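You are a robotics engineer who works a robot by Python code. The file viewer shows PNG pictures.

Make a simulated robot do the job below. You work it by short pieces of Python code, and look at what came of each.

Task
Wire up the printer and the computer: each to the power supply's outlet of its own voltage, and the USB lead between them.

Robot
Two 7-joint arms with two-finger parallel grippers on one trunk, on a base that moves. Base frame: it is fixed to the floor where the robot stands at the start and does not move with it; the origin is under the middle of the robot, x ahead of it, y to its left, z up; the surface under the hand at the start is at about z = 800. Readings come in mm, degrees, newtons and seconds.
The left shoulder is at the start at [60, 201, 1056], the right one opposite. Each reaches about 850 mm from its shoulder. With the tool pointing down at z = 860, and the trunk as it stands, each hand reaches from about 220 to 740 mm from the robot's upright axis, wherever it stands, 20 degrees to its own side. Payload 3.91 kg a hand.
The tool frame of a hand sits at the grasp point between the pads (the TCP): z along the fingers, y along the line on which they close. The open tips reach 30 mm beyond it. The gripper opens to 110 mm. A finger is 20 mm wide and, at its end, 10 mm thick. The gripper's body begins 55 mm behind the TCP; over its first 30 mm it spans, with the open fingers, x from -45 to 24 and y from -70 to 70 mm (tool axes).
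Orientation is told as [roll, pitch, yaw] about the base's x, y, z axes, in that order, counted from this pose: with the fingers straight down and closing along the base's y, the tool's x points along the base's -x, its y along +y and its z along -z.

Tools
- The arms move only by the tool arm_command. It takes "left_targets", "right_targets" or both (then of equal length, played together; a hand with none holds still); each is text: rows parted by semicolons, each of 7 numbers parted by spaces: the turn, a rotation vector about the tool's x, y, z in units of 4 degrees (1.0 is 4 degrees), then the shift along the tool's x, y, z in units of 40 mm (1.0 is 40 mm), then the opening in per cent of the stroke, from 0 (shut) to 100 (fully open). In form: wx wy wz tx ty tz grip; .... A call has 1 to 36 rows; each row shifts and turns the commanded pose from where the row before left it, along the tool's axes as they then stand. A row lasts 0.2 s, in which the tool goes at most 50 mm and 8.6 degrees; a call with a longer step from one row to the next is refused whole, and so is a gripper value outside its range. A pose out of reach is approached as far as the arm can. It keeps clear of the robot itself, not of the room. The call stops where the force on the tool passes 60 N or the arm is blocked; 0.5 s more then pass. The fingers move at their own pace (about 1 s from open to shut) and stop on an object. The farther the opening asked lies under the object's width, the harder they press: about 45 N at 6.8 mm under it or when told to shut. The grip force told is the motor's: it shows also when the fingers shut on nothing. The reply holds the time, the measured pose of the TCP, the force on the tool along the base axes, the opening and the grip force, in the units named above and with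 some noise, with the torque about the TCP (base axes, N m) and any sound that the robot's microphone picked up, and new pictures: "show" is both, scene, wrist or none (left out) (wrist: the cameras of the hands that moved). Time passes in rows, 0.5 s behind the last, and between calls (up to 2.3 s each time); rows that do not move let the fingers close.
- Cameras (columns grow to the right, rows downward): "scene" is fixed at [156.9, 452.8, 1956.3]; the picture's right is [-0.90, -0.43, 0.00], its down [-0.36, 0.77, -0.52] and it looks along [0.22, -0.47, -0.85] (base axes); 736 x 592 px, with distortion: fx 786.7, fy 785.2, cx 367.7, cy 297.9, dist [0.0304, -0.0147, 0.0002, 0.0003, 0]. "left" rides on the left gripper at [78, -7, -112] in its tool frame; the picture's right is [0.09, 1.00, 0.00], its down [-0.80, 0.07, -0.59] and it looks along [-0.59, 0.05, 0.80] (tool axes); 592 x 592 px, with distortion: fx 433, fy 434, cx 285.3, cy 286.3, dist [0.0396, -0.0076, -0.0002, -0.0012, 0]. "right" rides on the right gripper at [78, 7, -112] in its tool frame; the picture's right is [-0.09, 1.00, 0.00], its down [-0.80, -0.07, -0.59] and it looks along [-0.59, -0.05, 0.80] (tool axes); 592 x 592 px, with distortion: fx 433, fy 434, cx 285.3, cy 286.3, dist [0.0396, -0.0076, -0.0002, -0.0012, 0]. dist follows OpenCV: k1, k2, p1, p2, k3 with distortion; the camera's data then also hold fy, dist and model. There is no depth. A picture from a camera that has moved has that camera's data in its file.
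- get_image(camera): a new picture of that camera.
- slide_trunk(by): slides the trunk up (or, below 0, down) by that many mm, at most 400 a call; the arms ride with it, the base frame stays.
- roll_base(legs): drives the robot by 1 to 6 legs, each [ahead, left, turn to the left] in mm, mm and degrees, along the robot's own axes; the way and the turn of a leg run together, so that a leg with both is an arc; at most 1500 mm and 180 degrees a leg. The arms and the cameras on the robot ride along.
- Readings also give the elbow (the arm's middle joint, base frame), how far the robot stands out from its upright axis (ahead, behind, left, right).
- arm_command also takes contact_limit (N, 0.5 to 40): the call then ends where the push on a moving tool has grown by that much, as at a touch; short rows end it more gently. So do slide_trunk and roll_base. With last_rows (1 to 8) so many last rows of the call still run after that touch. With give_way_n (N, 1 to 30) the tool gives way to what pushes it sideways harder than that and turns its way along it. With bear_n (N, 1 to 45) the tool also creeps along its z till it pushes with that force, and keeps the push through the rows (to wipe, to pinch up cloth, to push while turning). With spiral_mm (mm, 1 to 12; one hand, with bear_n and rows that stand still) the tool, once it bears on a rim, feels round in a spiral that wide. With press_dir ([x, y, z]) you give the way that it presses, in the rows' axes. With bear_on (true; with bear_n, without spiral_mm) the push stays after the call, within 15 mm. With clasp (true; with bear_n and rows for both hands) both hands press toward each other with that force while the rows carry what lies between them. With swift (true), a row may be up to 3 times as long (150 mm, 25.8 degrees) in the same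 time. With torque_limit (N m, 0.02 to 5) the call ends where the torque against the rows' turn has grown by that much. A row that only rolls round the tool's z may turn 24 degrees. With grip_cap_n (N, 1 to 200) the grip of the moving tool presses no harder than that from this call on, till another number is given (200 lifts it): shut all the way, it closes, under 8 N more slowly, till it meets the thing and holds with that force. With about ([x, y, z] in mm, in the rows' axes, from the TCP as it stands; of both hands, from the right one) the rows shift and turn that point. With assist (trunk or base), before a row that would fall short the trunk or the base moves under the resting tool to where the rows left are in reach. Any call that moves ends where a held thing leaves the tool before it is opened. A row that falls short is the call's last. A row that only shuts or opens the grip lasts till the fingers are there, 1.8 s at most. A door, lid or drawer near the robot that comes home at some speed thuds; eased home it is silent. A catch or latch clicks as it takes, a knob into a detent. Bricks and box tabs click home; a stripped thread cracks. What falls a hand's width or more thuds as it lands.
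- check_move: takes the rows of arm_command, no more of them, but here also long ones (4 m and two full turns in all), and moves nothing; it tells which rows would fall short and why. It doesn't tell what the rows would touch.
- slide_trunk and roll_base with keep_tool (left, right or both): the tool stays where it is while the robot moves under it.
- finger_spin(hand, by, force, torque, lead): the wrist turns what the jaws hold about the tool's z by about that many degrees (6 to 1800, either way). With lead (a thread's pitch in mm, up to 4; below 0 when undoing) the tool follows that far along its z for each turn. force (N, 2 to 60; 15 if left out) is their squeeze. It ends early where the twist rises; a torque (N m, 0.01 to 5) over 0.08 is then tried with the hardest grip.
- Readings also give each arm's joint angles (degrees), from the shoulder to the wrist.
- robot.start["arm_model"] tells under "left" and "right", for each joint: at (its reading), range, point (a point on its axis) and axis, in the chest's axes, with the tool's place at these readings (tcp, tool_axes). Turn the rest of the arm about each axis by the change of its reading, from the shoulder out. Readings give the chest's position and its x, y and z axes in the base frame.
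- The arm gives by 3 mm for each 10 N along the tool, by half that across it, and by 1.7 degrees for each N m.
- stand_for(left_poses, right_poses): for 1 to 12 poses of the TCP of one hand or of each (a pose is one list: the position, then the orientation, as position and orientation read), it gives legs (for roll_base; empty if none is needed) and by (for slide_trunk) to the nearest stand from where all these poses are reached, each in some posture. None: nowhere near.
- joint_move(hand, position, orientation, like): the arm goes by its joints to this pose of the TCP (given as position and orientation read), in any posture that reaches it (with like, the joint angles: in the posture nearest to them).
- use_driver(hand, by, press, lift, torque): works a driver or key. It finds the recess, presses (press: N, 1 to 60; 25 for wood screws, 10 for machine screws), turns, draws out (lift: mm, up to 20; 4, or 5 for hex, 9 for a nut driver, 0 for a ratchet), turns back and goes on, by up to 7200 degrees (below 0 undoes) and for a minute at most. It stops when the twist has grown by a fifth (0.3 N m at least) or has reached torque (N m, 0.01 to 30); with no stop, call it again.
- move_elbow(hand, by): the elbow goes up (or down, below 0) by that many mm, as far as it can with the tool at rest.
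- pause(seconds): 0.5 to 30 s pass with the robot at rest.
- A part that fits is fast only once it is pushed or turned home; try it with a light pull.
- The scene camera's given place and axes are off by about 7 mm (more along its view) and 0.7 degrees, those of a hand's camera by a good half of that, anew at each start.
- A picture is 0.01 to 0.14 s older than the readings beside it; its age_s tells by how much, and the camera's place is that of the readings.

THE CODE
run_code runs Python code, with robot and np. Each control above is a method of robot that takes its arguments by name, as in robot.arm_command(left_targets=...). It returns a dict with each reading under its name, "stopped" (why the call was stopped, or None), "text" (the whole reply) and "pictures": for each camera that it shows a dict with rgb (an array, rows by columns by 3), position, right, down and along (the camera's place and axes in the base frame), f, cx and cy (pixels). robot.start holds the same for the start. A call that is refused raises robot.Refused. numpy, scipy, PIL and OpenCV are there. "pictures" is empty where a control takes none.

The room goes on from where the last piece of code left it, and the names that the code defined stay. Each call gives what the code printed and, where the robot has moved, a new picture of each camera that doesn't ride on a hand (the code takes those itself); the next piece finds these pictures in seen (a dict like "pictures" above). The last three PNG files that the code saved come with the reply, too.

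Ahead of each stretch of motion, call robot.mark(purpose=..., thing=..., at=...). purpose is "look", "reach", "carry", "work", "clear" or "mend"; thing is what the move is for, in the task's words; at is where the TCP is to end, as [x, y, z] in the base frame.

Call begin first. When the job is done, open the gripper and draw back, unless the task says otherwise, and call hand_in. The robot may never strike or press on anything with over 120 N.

Request:
begin()

```text
The code runs in /workdir/runs/start0.
clock: 0.0
left_position: [420.1, 148.9, 1104.5]
left_orientation: [-0.1, 0.1, 0.0]
left_contact_force: [0.2, 1.2, 1.1]
left_wrist_torque: [0.0, -0.05, 0.01]
left_gripper_width: 109.9
left_grasp_force: 0.0
left_joint angles: [-21.8, 15.4, -1.2, 94.3, -18.8, 78.3, 25.8]
left_elbow: [144.0, 283.0, 1372.9]
right_position: [403.1, -192.0, 1106.9]
right_orientation: [-0.1, 0.1, 0.1]
right_contact_force: [0.3, 0.0, 0.8]
right_wrist_torque: [0.0, -0.01, -0.01]
right_gripper_width: 109.7
right_grasp_force: 0.1
right_joint angles: [-6.8, 9.9, 10.5, 98.2, -21.3, 79.0, 22.6]
right_elbow: [117.7, -308.9, 1372.6]
trunk travel left (down, up): [-500.0, 90.0]
robot x, y, heading: [-3.4, -0.7, -0.0]
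stands out: [470.0, 287.0, 352.0, 381.0]
chest position: [2.0, -0.0, 1056.1]
chest axes: [[1.0, 0.0, -0.0015], [0.0, 1.0, 0.0001], [0.0015, -0.0001, 1.0]]
at 0 s; pictures: scene
```

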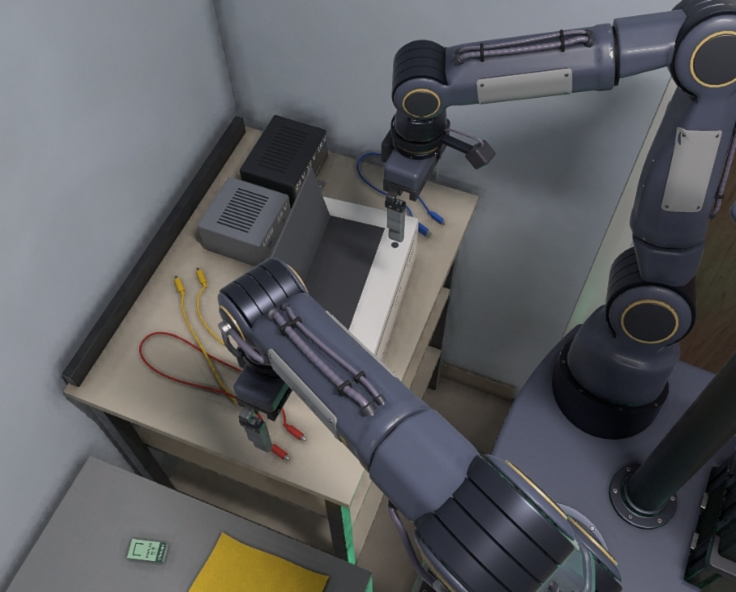

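```python
from PIL import Image
import cv2, json
print(robot.start.keys())
for c in ['scene','left','right']:
    r=robot.get_image(camera=c)
    print(type(r), r.keys() if isinstance(r,dict) else None)
    p=r['pictures'][c] if 'pictures' in r else r
    print({k:v for k,v in p.items() if k!='rgb'})
    im=Image.fromarray(p['rgb'])
    im=im.resize((im.width*2,im.height*2),Image.LANCZOS); im.save(f'{c}0.png')
print(robot.start['arm_model'])
```

```text
dict_keys(['stopped', 'text', 'clock', 'left_position', 'left_orientation', 'left_contact_force', 'left_wrist_torque', 'left_gripper_width', 'left_grasp_force', 'left_joint angles', 'left_elbow', 'right_position', 'right_orientation', 'right_contact_force', 'right_wrist_torque', 'right_gripper_width', 'right_grasp_force', 'right_joint angles', 'right_elbow', 'trunk travel left (down, up)', 'robot x, y, heading', 'stands out', 'chest position', 'chest axes', 'pictures', 'arm_model'])
<class 'dict'> dict_keys(['stopped', 'text', 'taken', 'pictures'])
{'position': array([ 156.9,  452.8, 1956.3]), 'right': array([-0.9043, -0.4269,  0.    ]), 'down': array([-0.3642,  0.7714, -0.5217]), 'along': array([ 0.2228, -0.4718, -0.8531]), 'f': 786.7, 'cx': 367.7, 'cy': 297.9, 'fy': 785.2, 'dist': array([ 0.0304, -0.0147,  0.0002,  0.0003,  0.    ]), 'model': 'radial', 'age_s': 0.075}
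<class 'dict'> dict_keys(['stopped', 'text', 'taken', 'pictures'])
{'position': array([ 342.3,  142.5, 1215.9]), 'right': array([-8.720e-02,  9.962e-01,  5.000e-04]), 'down': array([0.8019, 0.0698, 0.5933]), 'along': array([ 0.5911,  0.0522, -0.8049]), 'f': 433.0, 'cx': 285.3, 'cy': 286.3, 'fy': 434.0, 'dist': array([ 0.0396, -0.0076, -0.0002, -0.0012,  0.    ]), 'model': 'radial', 'age_s': 0.027}
<class 'dict'> dict_keys(['stopped', 'text', 'taken', 'pictures'])
{'position': array([ 323.4, -186.1, 1216.9]), 'right': array([9.00e-02, 9.96e-01, 5.00e-04]), 'down': array([ 0.8019, -0.0727,  0.593 ]), 'along': array([ 0.5906, -0.0529, -0.8052]), 'f': 433.0, 'cx': 285.3, 'cy': 286.3, 'fy': 434.0, 'dist': array([ 0.0396, -0.0076, -0.0002, -0.0012,  0.    ]), 'model': 'radial', 'age_s': 0.045}
{'left': {'at': [-21.84, 15.36, -1.22, 94.3, -18.81, 78.28, 25.78], 'range': [[-129.0, 129.0], [-84.0, 118.0], [-147.0, 147.0], [2.0, 152.0], [-164.0, 164.0], [-115.0, 115.0], [-172.0, 172.0]], 'point': [[58.7, 146.3, -150.9], [58.4, 201.5, 0.3], [83.2, 225.7, 95.6], [141.0, 282.1, 318.0], [229.1, 239.6, 297.9], [416.3, 149.2, 255.2], [416.4, 149.2, 185.2]], 'axis': [[-0.0014, 0.343, 0.9393], [0.3725, 0.8719, -0.3179], [-0.2444, -0.2383, -0.94], [0.3533, 0.8808, -0.3151], [-0.8822, 0.4258, 0.2012], [0.4348, 0.9005, 0.0007], [-0.0021, 0.0002, 1.0]], 'slides': [False, False, False, False, False, False, False], 'tcp': [416.7, 149.2, 50.2], 'tool_axes': [[-1.0, -0.0001, -0.0021], [-0.0001, 1.0, -0.0002], [0.0021, -0.0002, -1.0]]}, 'right': {'at': [-6.79, 9.89, 10.49, 98.18, -21.33, 79.04, 22.63], 'range': [[-129.0, 129.0], [-84.0, 118.0], [-147.0, 147.0], [2.0, 152.0], [-164.0, 164.0], [-115.0, 115.0], [-172.0, 172.0]], 'point': [[58.7, -146.1, -150.9], [58.4, -201.3, 0.3], [75.6, -233.6, 94.9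], [115.6, -309.0, 315.6], [206.2, -271.3, 296.8], [398.6, -191.3, 256.9], [398.7, -191.3, 186.9]], 'axis': [[0.0014, 0.3428, -0.9394], [-0.1187, 0.9328, 0.3402], [0.1692, -0.3186, 0.9327], [-0.2948, 0.8866, 0.3564], [0.9068, 0.3772, -0.1882], [-0.3842, 0.9232, -0.0009], [0.0022, -0.0001, -1.0]], 'slides': [False, False, False, False, False, False, False], 'tcp': [399.0, -191.3, 51.9], 'tool_axes': [[-1.0, 0.0006, -0.0022], [0.0006, 1.0, -0.0001], [0.0022, -0.0001, -1.0]]}}
at 0 s; pictures: scene0.png, left0.png, right0.png
```

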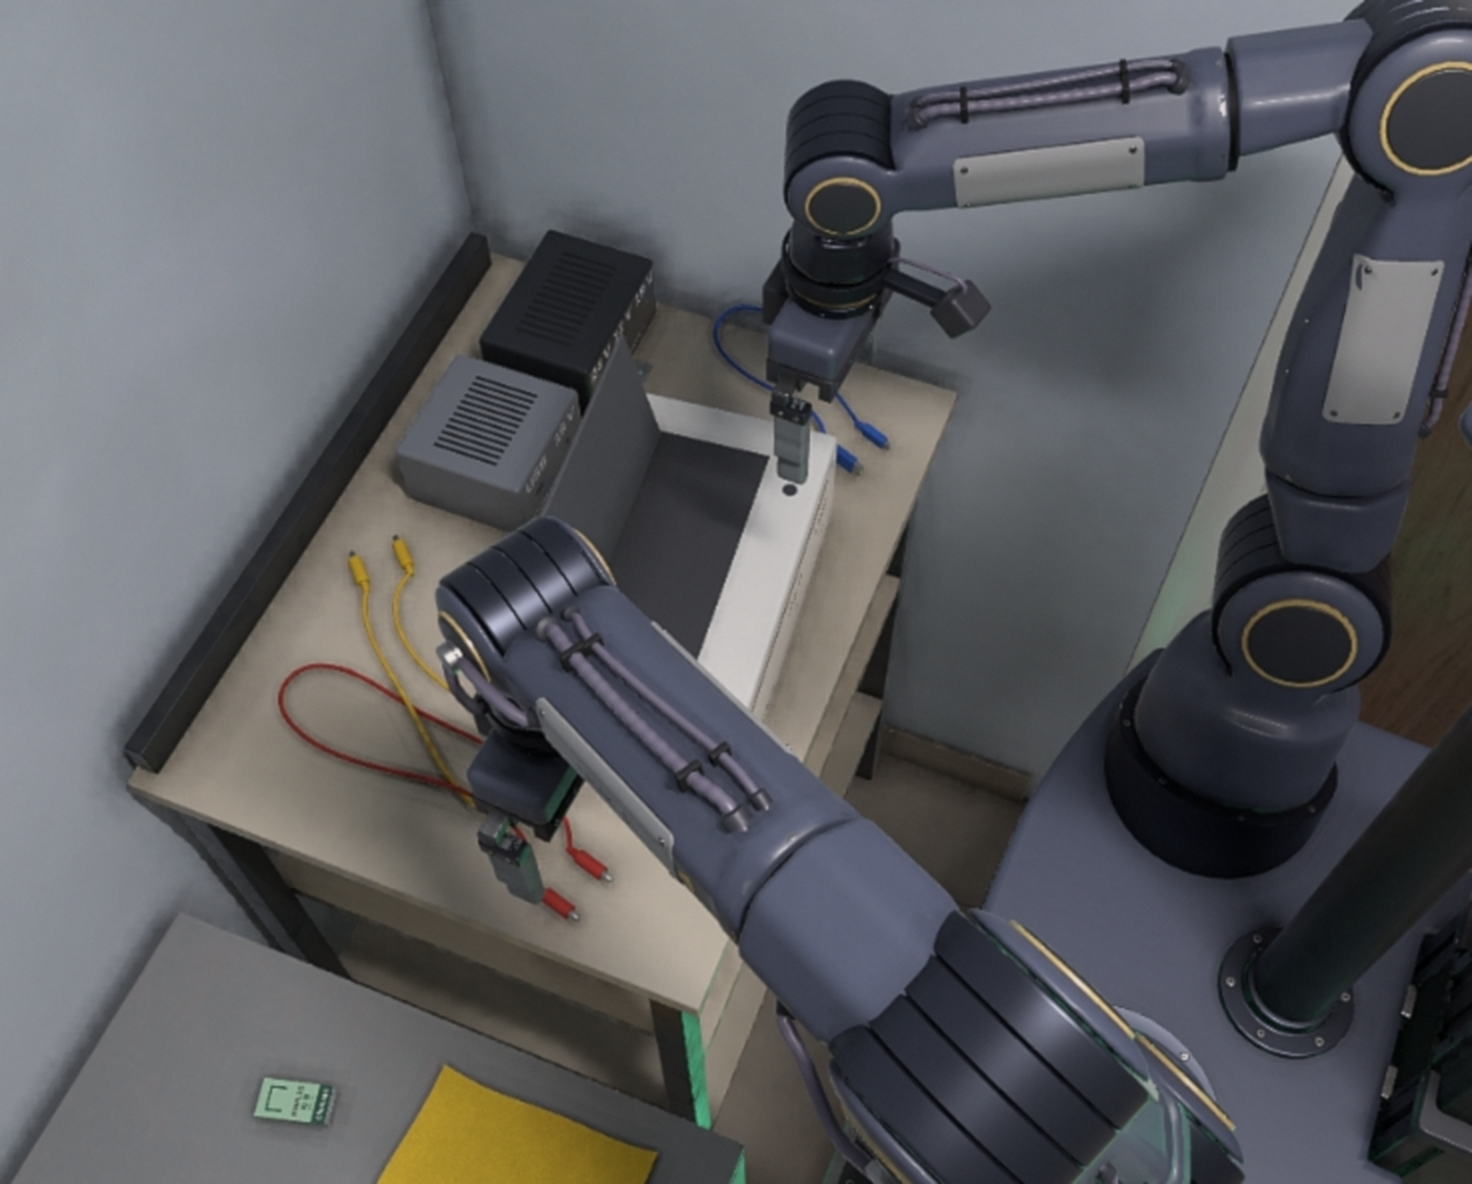

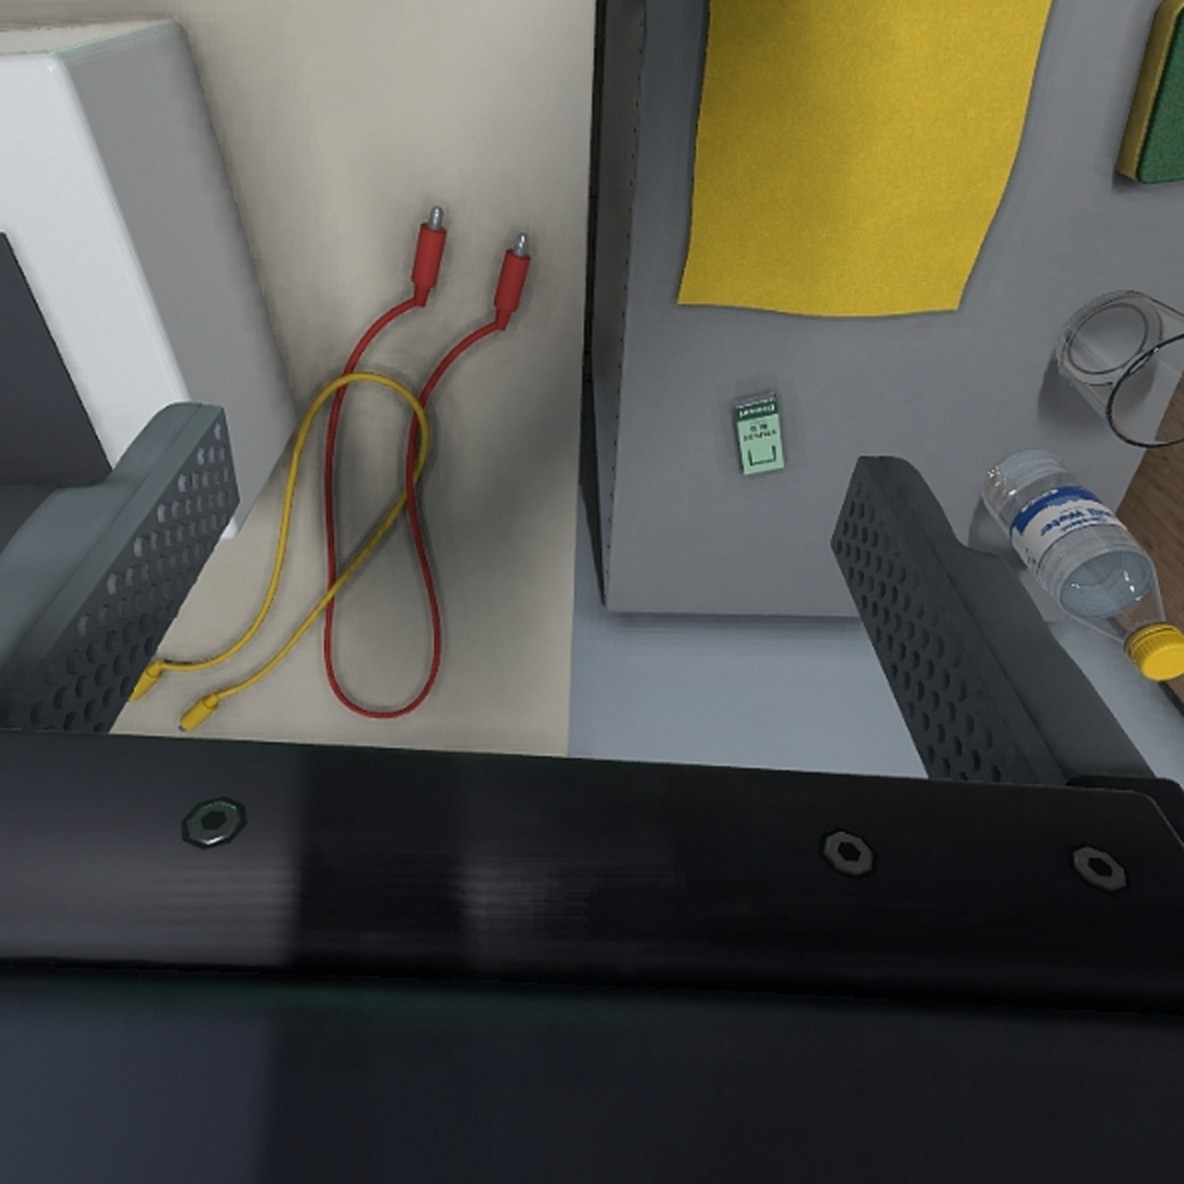

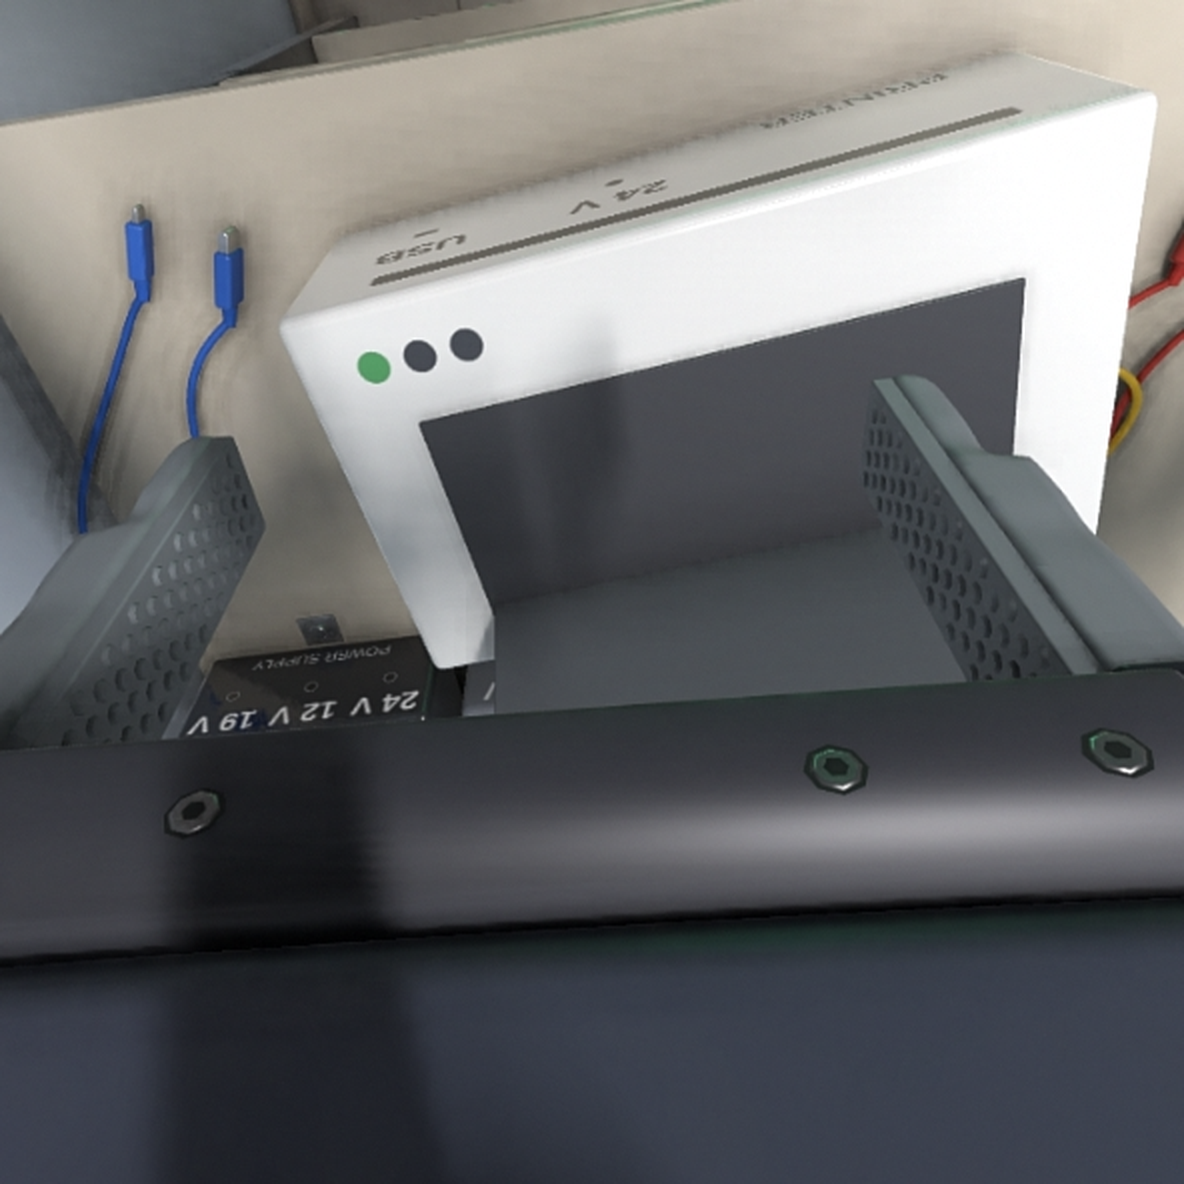

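```python
from scipy.spatial.transform import Rotation as Rot
def grab(c,n=1):
    ps=[robot.get_image(camera=c)['pictures'][c] for _ in range(n)]
    p=dict(ps[-1])
    if n>1:
        p['rgb']=np.mean([q['rgb'].astype(float) for q in ps],axis=0).round().astype(np.uint8)
        for k in ['position','right','down','along']:
            p[k]=np.mean([q[k] for q in ps],axis=0)
    return p
def Kof(p): return np.array([[p['f'],0,p['cx']],[0,p['fy'],p['cy']],[0,0,1.]])
def Rof(p):
    M=np.array([p['right'],p['down'],p['along']],float).T
    U,_,Vt=np.linalg.svd(M); return U@Vt
def ray(p,u,v):
    x,y=cv2.undistortPoints(np.array([[[u,v]]],float),Kof(p),np.array(p['dist'],float))[0,0]
    d=Rof(p)@np.array([x,y,1.]); return np.array(p['position'],float),d/np.linalg.norm(d)
def onz(p,u,v,z):
    o,d=ray(p,u,v); return o+d*(z-o[2])/d[2]
def onplane(p,u,v,q,n):
    o,d=ray(p,u,v); return o+d*np.dot(np.array(q)-o,n)/np.dot(d,n)
def proj(p,X):
    X=np.atleast_2d(np.array(X,float)); c=(X-p['position'])@Rof(p)
    return cv2.projectPoints(c.reshape(-1,1,3),np.zeros(3),np.zeros(3),Kof(p),np.array(p['dist'],float))[0].reshape(-1,2)
def tri(*obs):
    A=np.zeros((3,3));b=np.zeros(3);rs=[]
    for p,u,v in obs:
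        o,d=ray(p,u,v);M=np.eye(3)-np.outer(d,d);A+=M;b+=M@o;rs.append((o,M))
    X=np.linalg.solve(A,b); return X,[round(float(np.linalg.norm(M@(X-o))),1) for o,M in rs]
from PIL import ImageDraw
def crop(p,box,name,s=None,gain=1.0,marks=None,grid=True,gamma=1.0):
    x0,y0,x1,y1=box
    if s is None: s=max(1,int(1150/max(x1-x0,y1-y0)))
    a=p['rgb'].astype(float)/255
    a=np.clip((a*gain),0,1)**gamma*255
    im=Image.fromarray(a.astype(np.uint8)).crop(box).resize(((x1-x0)*s,(y1-y0)*s),Image.BICUBIC)
    d=ImageDraw.Draw(im)
    step=10 if (x1-x0)<=160 else (20 if (x1-x0)<=320 else 50)
    if grid:
        for x in range((x0//step+1)*step,x1,step):
            X=(x-x0+.5)*s; d.line([(X,0),(X,8)],fill=(255,0,255)); d.text((X+2,8),str(x),fill=(255,0,255))
        for y in range((y0//step+1)*step,y1,step):
            Y=(y-y0+.5)*s; d.line([(0,Y),(8,Y)],fill=(255,0,255)); d.text((10,Y-5),str(y),fill=(255,0,255))
    if marks is not None:
        for (u,v) in marks:
            X=(u-x0+.5)*s;Y=(v-y0+.5)*s
            d.line([(X-6,Y),(X+6,Y)],fill=(0,255,0));d.line([(X,Y-6),(X,Y+6)],fill=(0,255,0))
    im.save(name)
np.set_printoptions(precision=1,suppress=True)
S0=grab('scene',6);L0=grab('left',6);R0=grab('right',6)
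crop(S0,(180,100,380,300),'a.png',gamma=0.7)
crop(R0,(70,280,290,390),'b.png',gamma=0.7)
crop(R0,(40,20,380,200),'c.png')
```

```text
at 0 s; pictures: a.png, b.png, c.png
```

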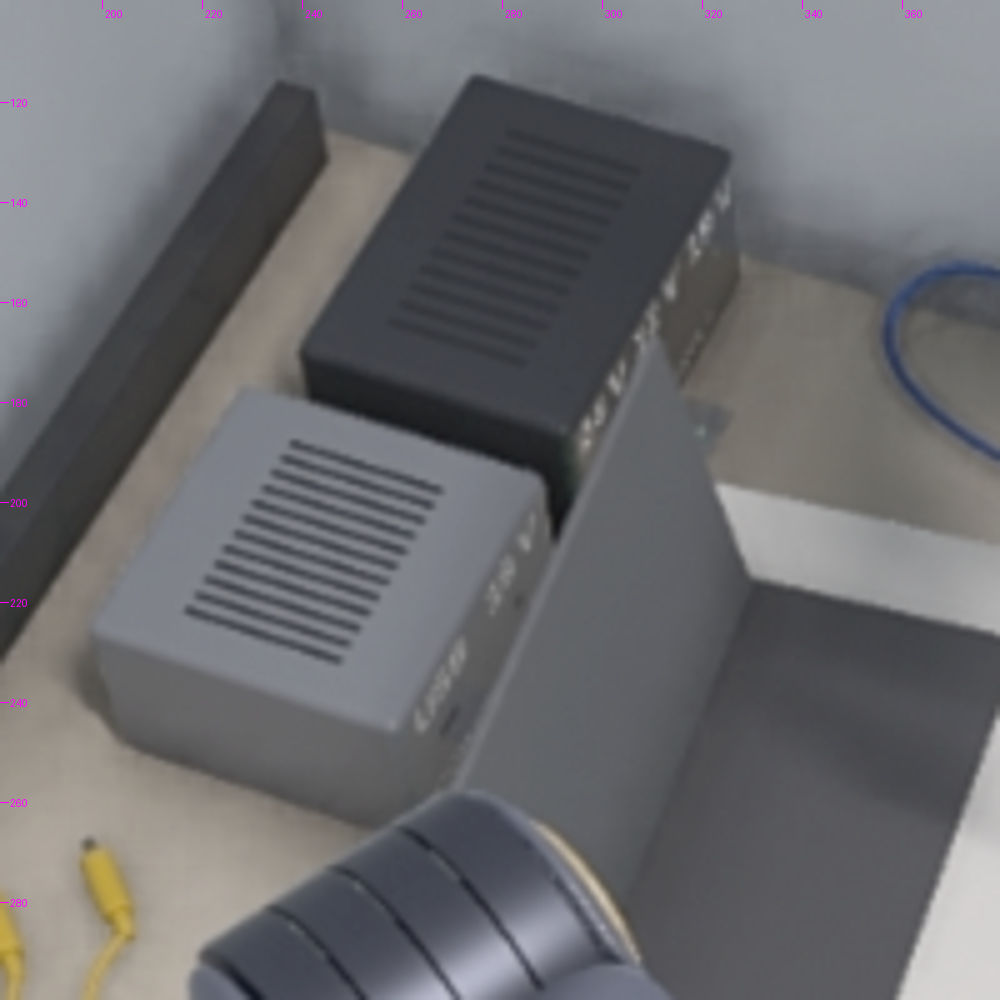

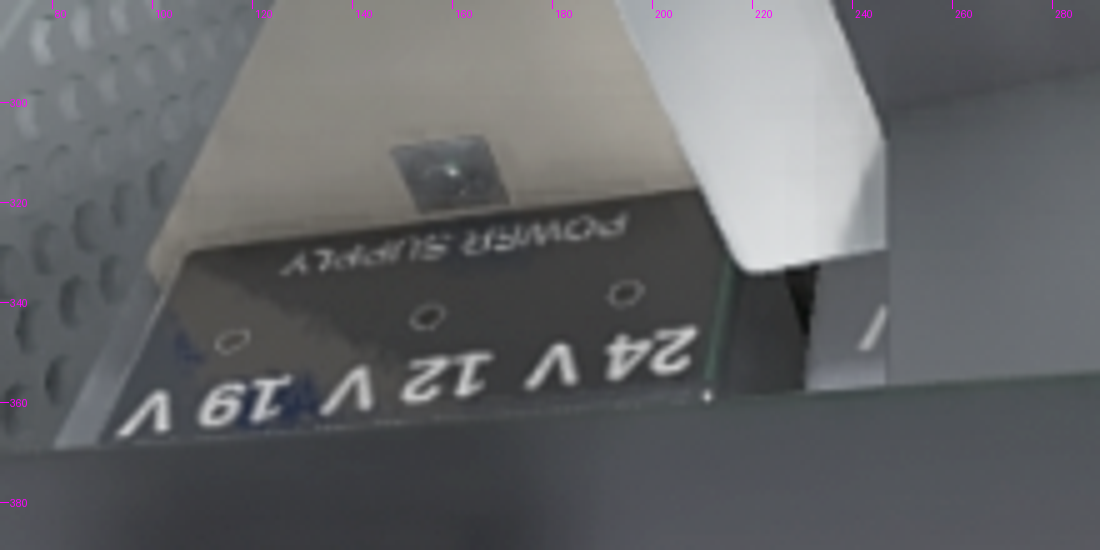

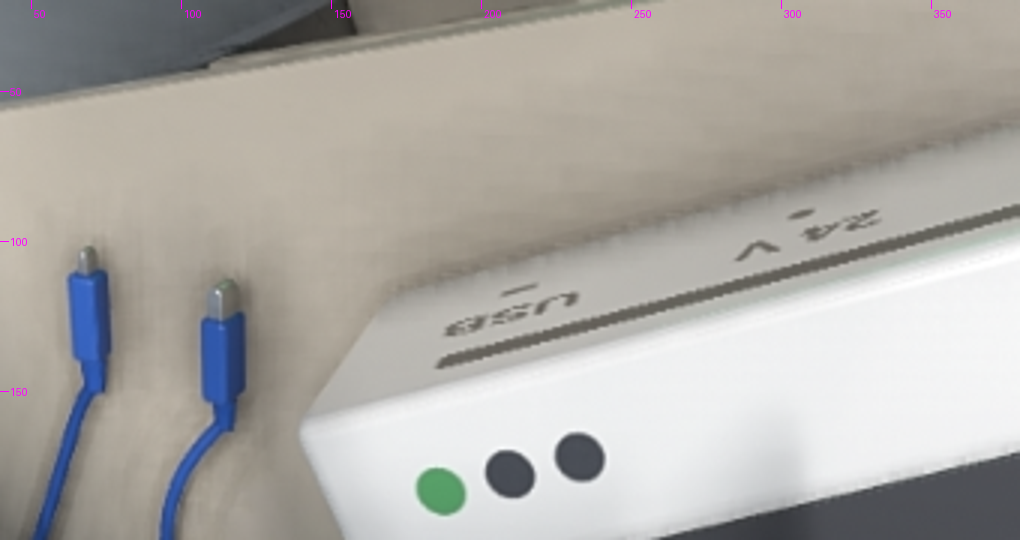

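```python
crop(L0,(190,90,290,180),'a.png')
crop(L0,(50,310,150,380),'b.png')
crop(S0,(160,255,230,310),'c.png')
for name,o in dict(
 usbsmall_tip=[(R0,68.5,102),(S0,444,223)],
 usbA_tip=[(R0,114,113),(S0,431,236)],
 red1=[(L0,218.5,103),(S0,305,440)],
 red2=[(L0,261.5,116.5),(S0,288.5,459)],
 yel1=[(L0,91,364),(S0,176,276)],
 psu_screw=[(R0,159.5,313.5),(S0,319.5,185.5)],
 prn_TRF=[(R0,140,162),(S0,418,218)],
 btn=[(R0,232.5,171.5),(S0,394.5,244.5)],
 psu_TLF=[(R0,211,358.5),(S0,293,187)],
 psu_TRF=[(R0,89,368),(S0,325.5,130)],
 tray=[(R0,209.5,211),(S0,385,227)],
).items():
    print(name,tri(*o))
```

```text
usbsmall_tip (array([ 401.7, -382.8,  812.5]), [2.9, 2.9])
usbA_tip (array([ 412.4, -346. ,  813.3]), [3.8, 3.8])
red1 (array([436.9,  94.7, 821.8]), [5.7, 5.7])
red2 (array([444.8, 131.9, 822.3]), [5.3, 5.3])
yel1 (array([761.8, -65. , 836.2]), [2.2, 2.2])
psu_screw (array([ 642.6, -364.7,  815.2]), [2.3, 2.3])
prn_TRF (array([ 420.8, -294.7,  923. ]), [3.0, 3.0])
btn (array([ 435.4, -233.6,  916.8]), [2.9, 2.9])
psu_TLF (array([ 655.1, -294.8,  882.5]), [3.2, 3.2])
psu_TRF (array([ 662.3, -435.4,  881.2]), [1.1, 1.1])
tray (array([ 461.1, -253.8,  924.8]), [2.6, 2.6])
at 0 s; pictures: a.png, b.png, c.png
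```

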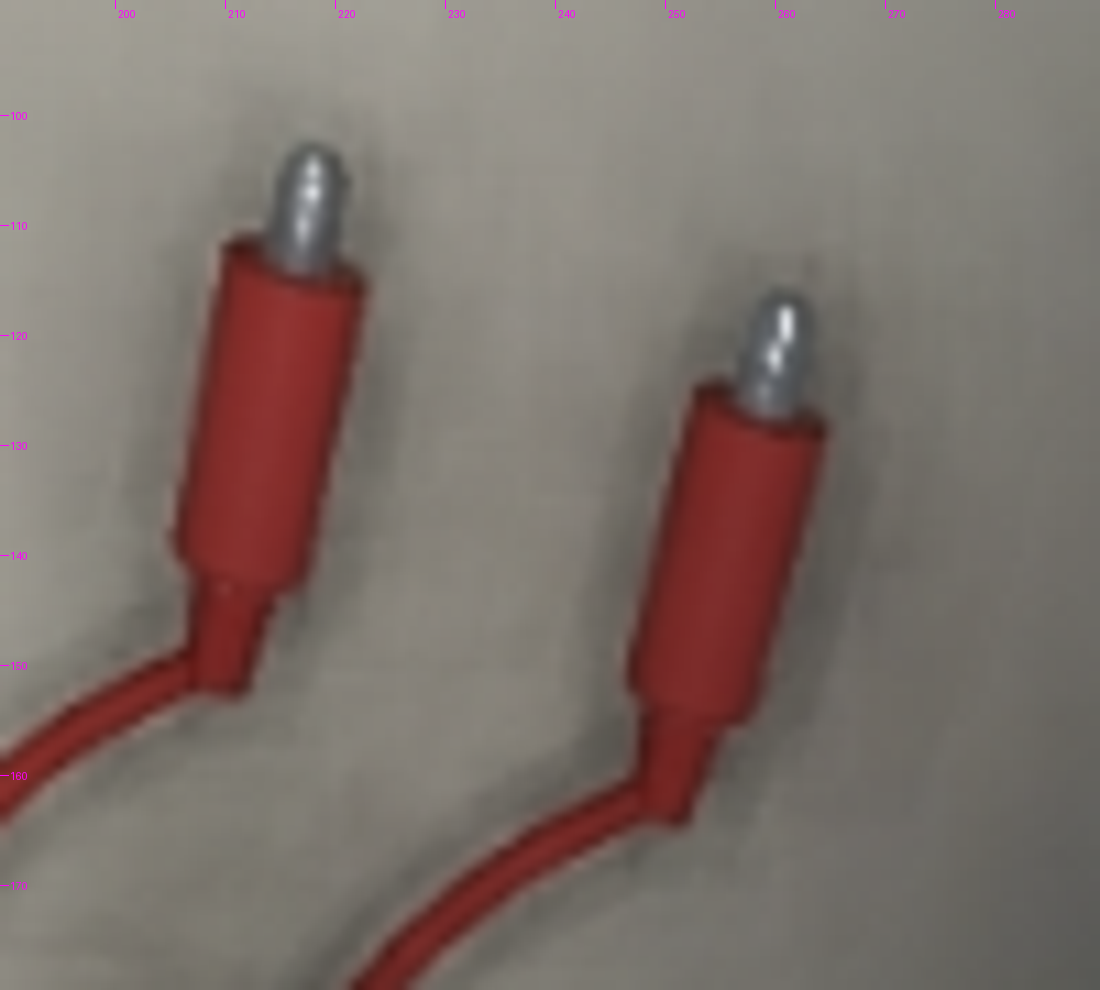

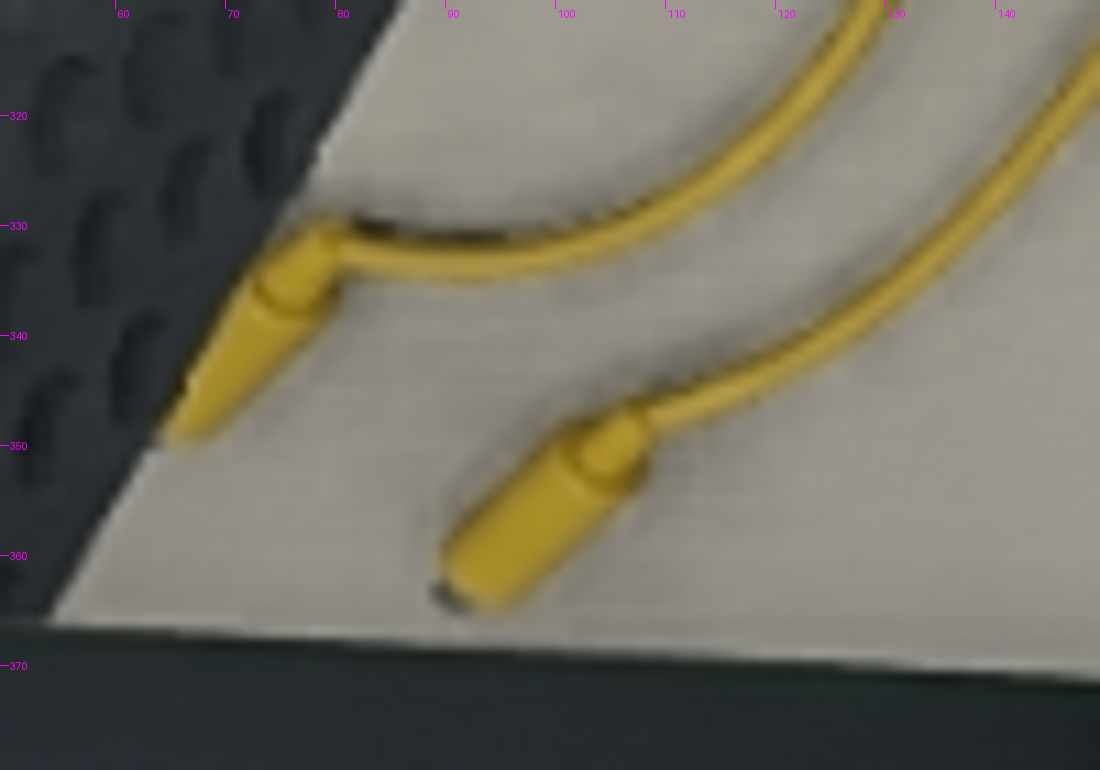

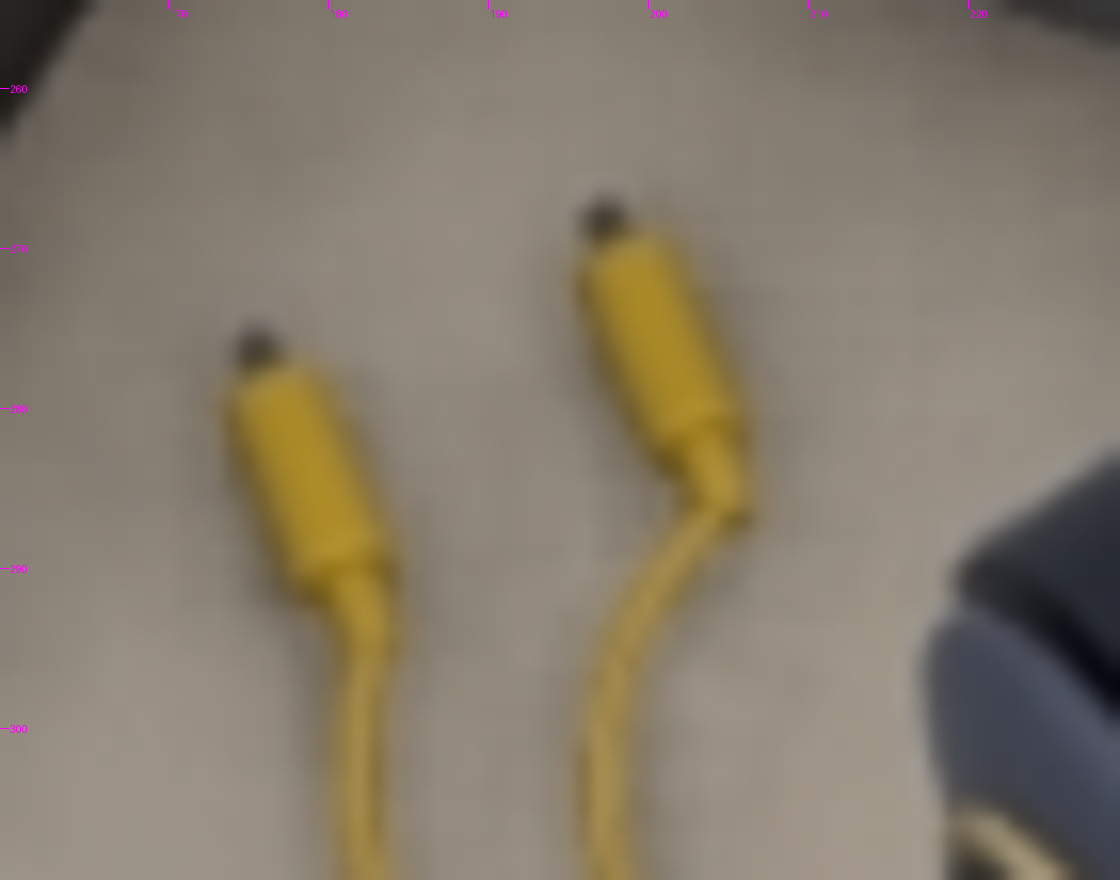

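```python
zt=808
for n,(u,v) in dict(tFL=(349,504),tFR=(478,197),tBL=(64,391),tBR=(246,127),ledgeR=(245,131),ledgeL=(79,386),wallR1=(327,150),wallcorner=(238,120),
   comp_bLB=(203,247),comp_bLF=(255,264),psu_bRF=(327,152)).items():
    print(n,onz(S0,u,v,zt))
for n,(u,v) in dict(cTLB=(197.5,226.5),cTLF=(258,245),cTRF=(288,195),cTRB=(228.5,177),pTLB=(239.5,170),pTLF=(293,187),pTRF=(325.5,130),pTRB=(274,114)).items():
    print(n,onz(S0,u,v,880))
for n,(u,v) in dict(TRF=(140,162),TLF=(578,47),TRB=(218,333),trayFR=(209.5,211),trayFL=(512,139),trayBR=(246,302)).items():
    print(n,onz(R0,u,v,920))
for n,(u,v) in dict(bRF=(168,118),bLF=(510,27),pbR=(107,330),pbL=(209,318),tedge1=(0,62),tedge2=(260,20),wall=(0,157),wall2=(42,230)).items():
    print(n,onz(R0,u,v,zt))
for n,(u,v) in dict(bLF=(90,10),bLB=(148,208),edge1=(298,0),edge2=(284,375)).items():
    print(n,onz(L0,u,v,zt))
for n,(u,v) in dict(TLF=(30,29),TLB=(118,269)).items():
    print(n,onz(L0,u,v,920))
print('lid top R', tri((R0,247,358),(S0,311,167)), onz(S0,311,167,1000), onz(S0,311,167,1020))
def topmap(p,z,name,xr=(330,900),yr=(-500,220),s=1.6):
    xs=np.arange(xr[1],xr[0],-1/s);ys=np.arange(yr[1],yr[0],-1/s)
    X,Y=np.meshgrid(xs,ys,indexing='ij')
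    uv=proj(p,np.c_[X.ravel(),Y.ravel(),np.full(X.size,z)]).reshape(X.shape+(2,)).astype(np.float32)
    im=Image.fromarray(cv2.remap(p['rgb'],uv[...,0],uv[...,1],cv2.INTER_CUBIC))
    d=ImageDraw.Draw(im)
    st=50 if s<4 else 10
    for x in range((xr[0]//st+1)*st,xr[1],st):
        d.line([(0,(xr[1]-x)*s),(10,(xr[1]-x)*s)],fill=(255,0,255));d.text((12,(xr[1]-x)*s-5),str(x),fill=(255,0,255))
    for y in range((yr[0]//st+1)*st,yr[1],st):
        d.line([((yr[1]-y)*s,0),((yr[1]-y)*s,10)],fill=(255,0,255));d.text(((yr[1]-y)*s+2,10),str(y),fill=(255,0,255))
    im.save(name)
topmap(S0,zt,'a.png');topmap(L0,zt,'b.png');topmap(R0,zt,'c.png')
```

```text
tFL [329.6 151.6 808. ]
tFR [ 365.6 -468.3  808. ]
tBL [819.  180.8 808. ]
tBR [ 842.3 -437.4  808. ]
ledgeR [ 838.8 -427.3  808. ]
ledgeL [802.8 163.6 808. ]
wallR1 [ 671.1 -452.1  808. ]
wallcorner [ 865.9 -446.9  808. ]
comp_bLB [ 767.2 -153.3  808. ]
comp_bLF [ 665.6 -161.   808. ]
psu_bRF [ 668.8 -447.5  808. ]
cTLB [ 759.6 -147.8  880. ]
cTLF [ 648.1 -158.1  880. ]
cTRF [ 653.4 -273.5  880. ]
cTRB [ 767.6 -264.4  880. ]
pTLB [ 758.2 -286.7  880. ]
pTLF [ 654.  -293.1  880. ]
pTRF [ 663.4 -437.7  880. ]
pTRB [ 768.5 -432.5  880. ]
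TRF [ 424.9 -296.9  920. ]
TLF [381.  -15.8 920. ]
TRB [ 588.8 -272.3  920. ]
trayFR [ 466.  -256.1  920. ]
trayFL [432.4 -42.1 920. ]
trayBR [ 555.  -241.4  920. ]
bRF [ 425.7 -301.7  808. ]
bLF [382.6  -9.7 808. ]
pbR [ 670.9 -442.   808. ]
pbL [ 663.2 -311.3  808. ]
tedge1 [ 371.  -428.9  808. ]
tedge2 [ 358.6 -209.2  808. ]
wall [ 448. -468.  808.]
wall2 [ 526.7 -462.4  808. ]
bLF [387.4  -6.9 808. ]
bLB [554.7  19.8 808. ]
edge1 [365.5 154.9 808. ]
edge2 [792.6 180.4 808. ]
TLF [388.  -2. 920.]
TLB [554.   23.7 920. ]
lid top R (array([ 583.6, -250.5,  982.6]), [19.8, 19.8]) [ 591.9 -258.1 1000. ] [ 582.8 -243.2 1020. ]
at 0 s; pictures: a.png, b.png, c.png
```

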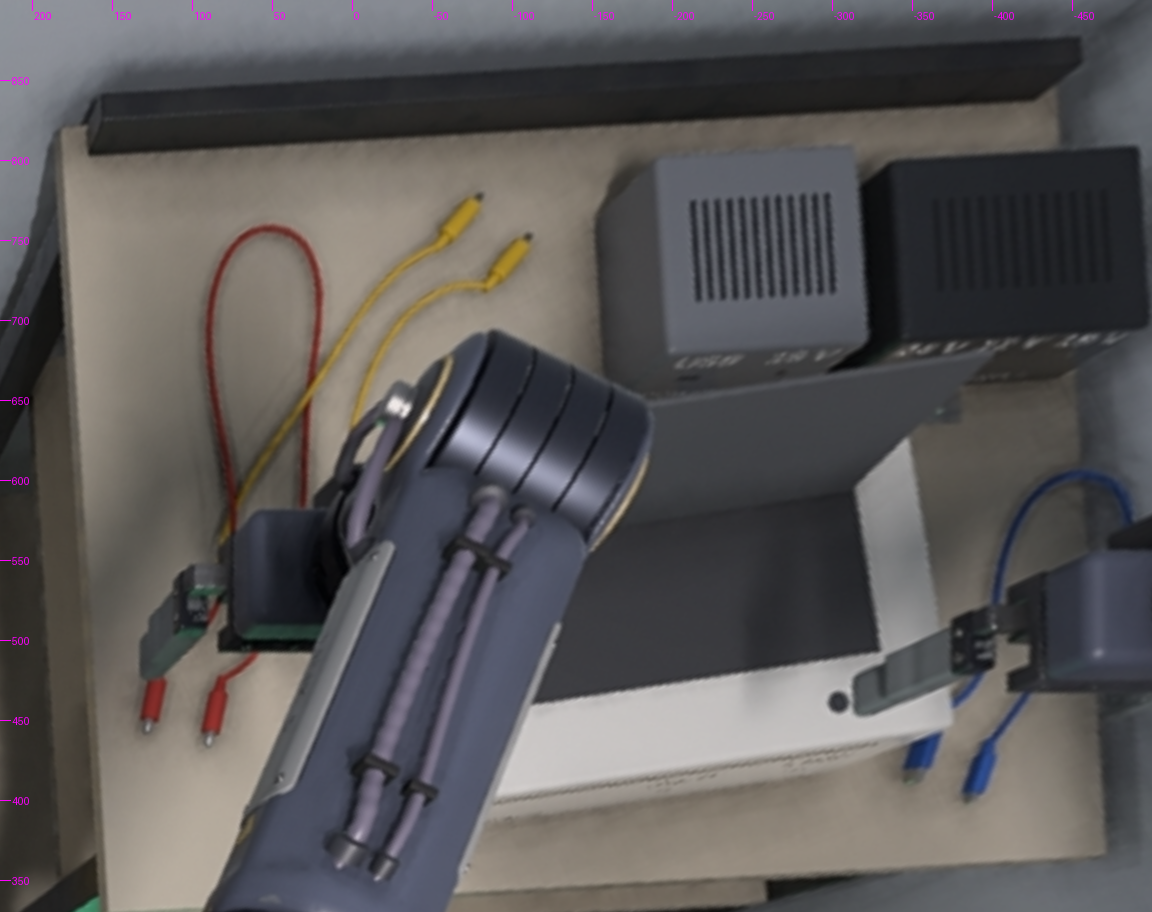

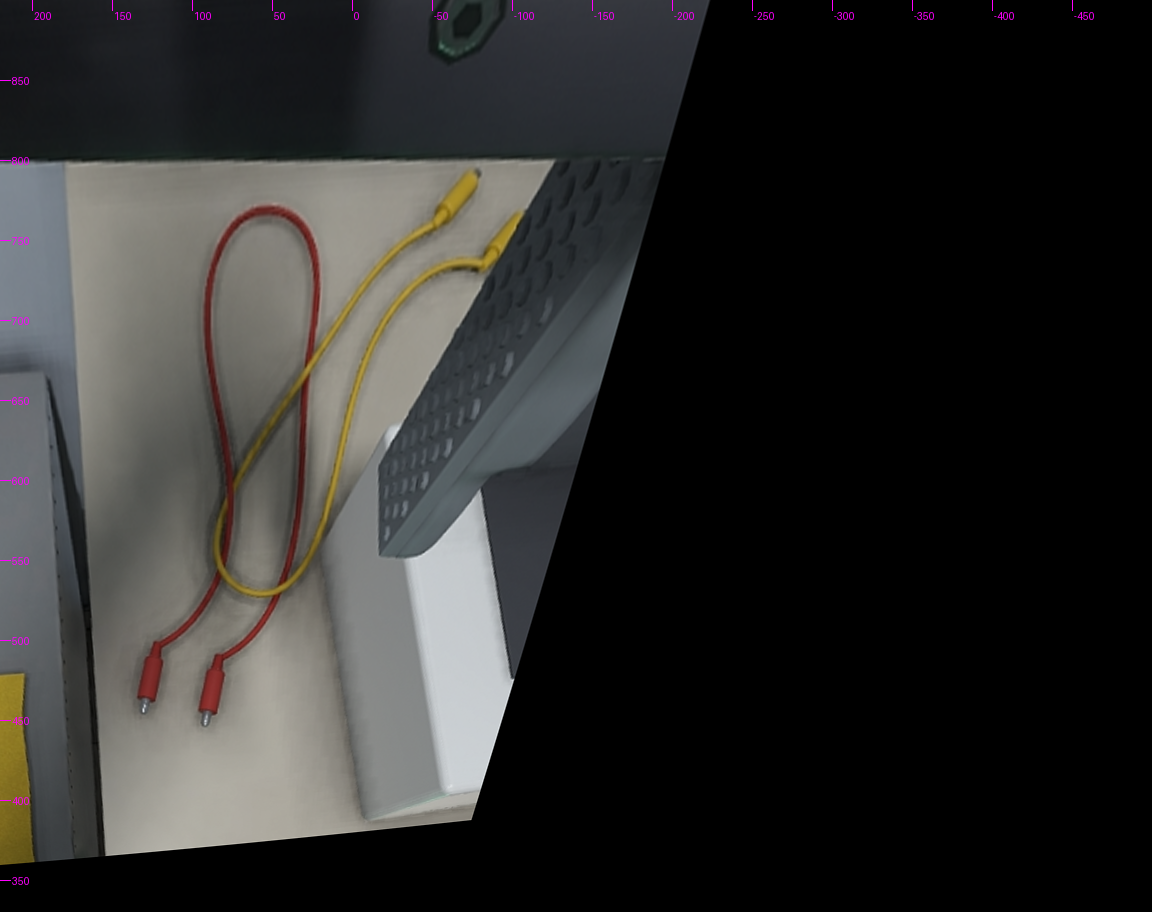

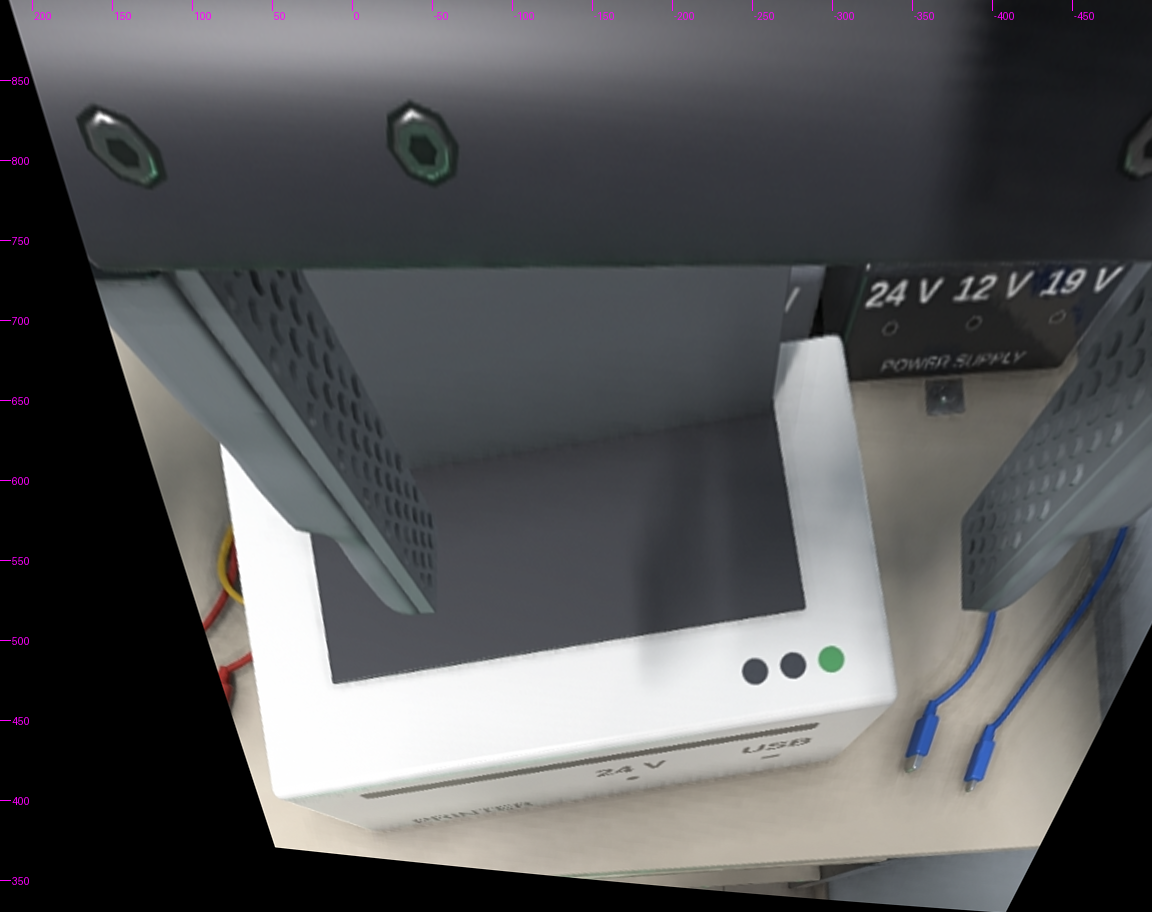

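```python
ps=[robot.get_image(camera='right') for _ in range(8)]
print(ps[0]['text'], ps[0]['taken'])
np.set_printoptions(precision=4,suppress=True)
for q in ps: print(q['pictures']['right']['position'],q['pictures']['right']['along'])
np.set_printoptions(precision=1,suppress=True)
crop(S0,(370,20,520,260),'a.png',gamma=0.7)
crop(S0,(400,300,736,592),'b.png',gamma=0.7)
crop(S0,(200,240,400,470),'c.png',gamma=0.7)
```

```text
taken 
[ 323.4 -186.1 1216.9] [ 0.5906 -0.0529 -0.8052]
[ 323.4 -186.1 1216.9] [ 0.5906 -0.0529 -0.8052]
[ 323.4 -186.1 1216.9] [ 0.5906 -0.0529 -0.8052]
[ 323.4 -186.1 1216.9] [ 0.5906 -0.0529 -0.8052]
[ 323.4 -186.1 1216.9] [ 0.5906 -0.0529 -0.8052]
[ 323.4 -186.1 1216.9] [ 0.5906 -0.0529 -0.8052]
[ 323.4 -186.1 1216.9] [ 0.5906 -0.0529 -0.8052]
[ 323.4 -186.1 1216.9] [ 0.5906 -0.0529 -0.8052]
at 0 s; pictures: a.png, b.png, c.png
```

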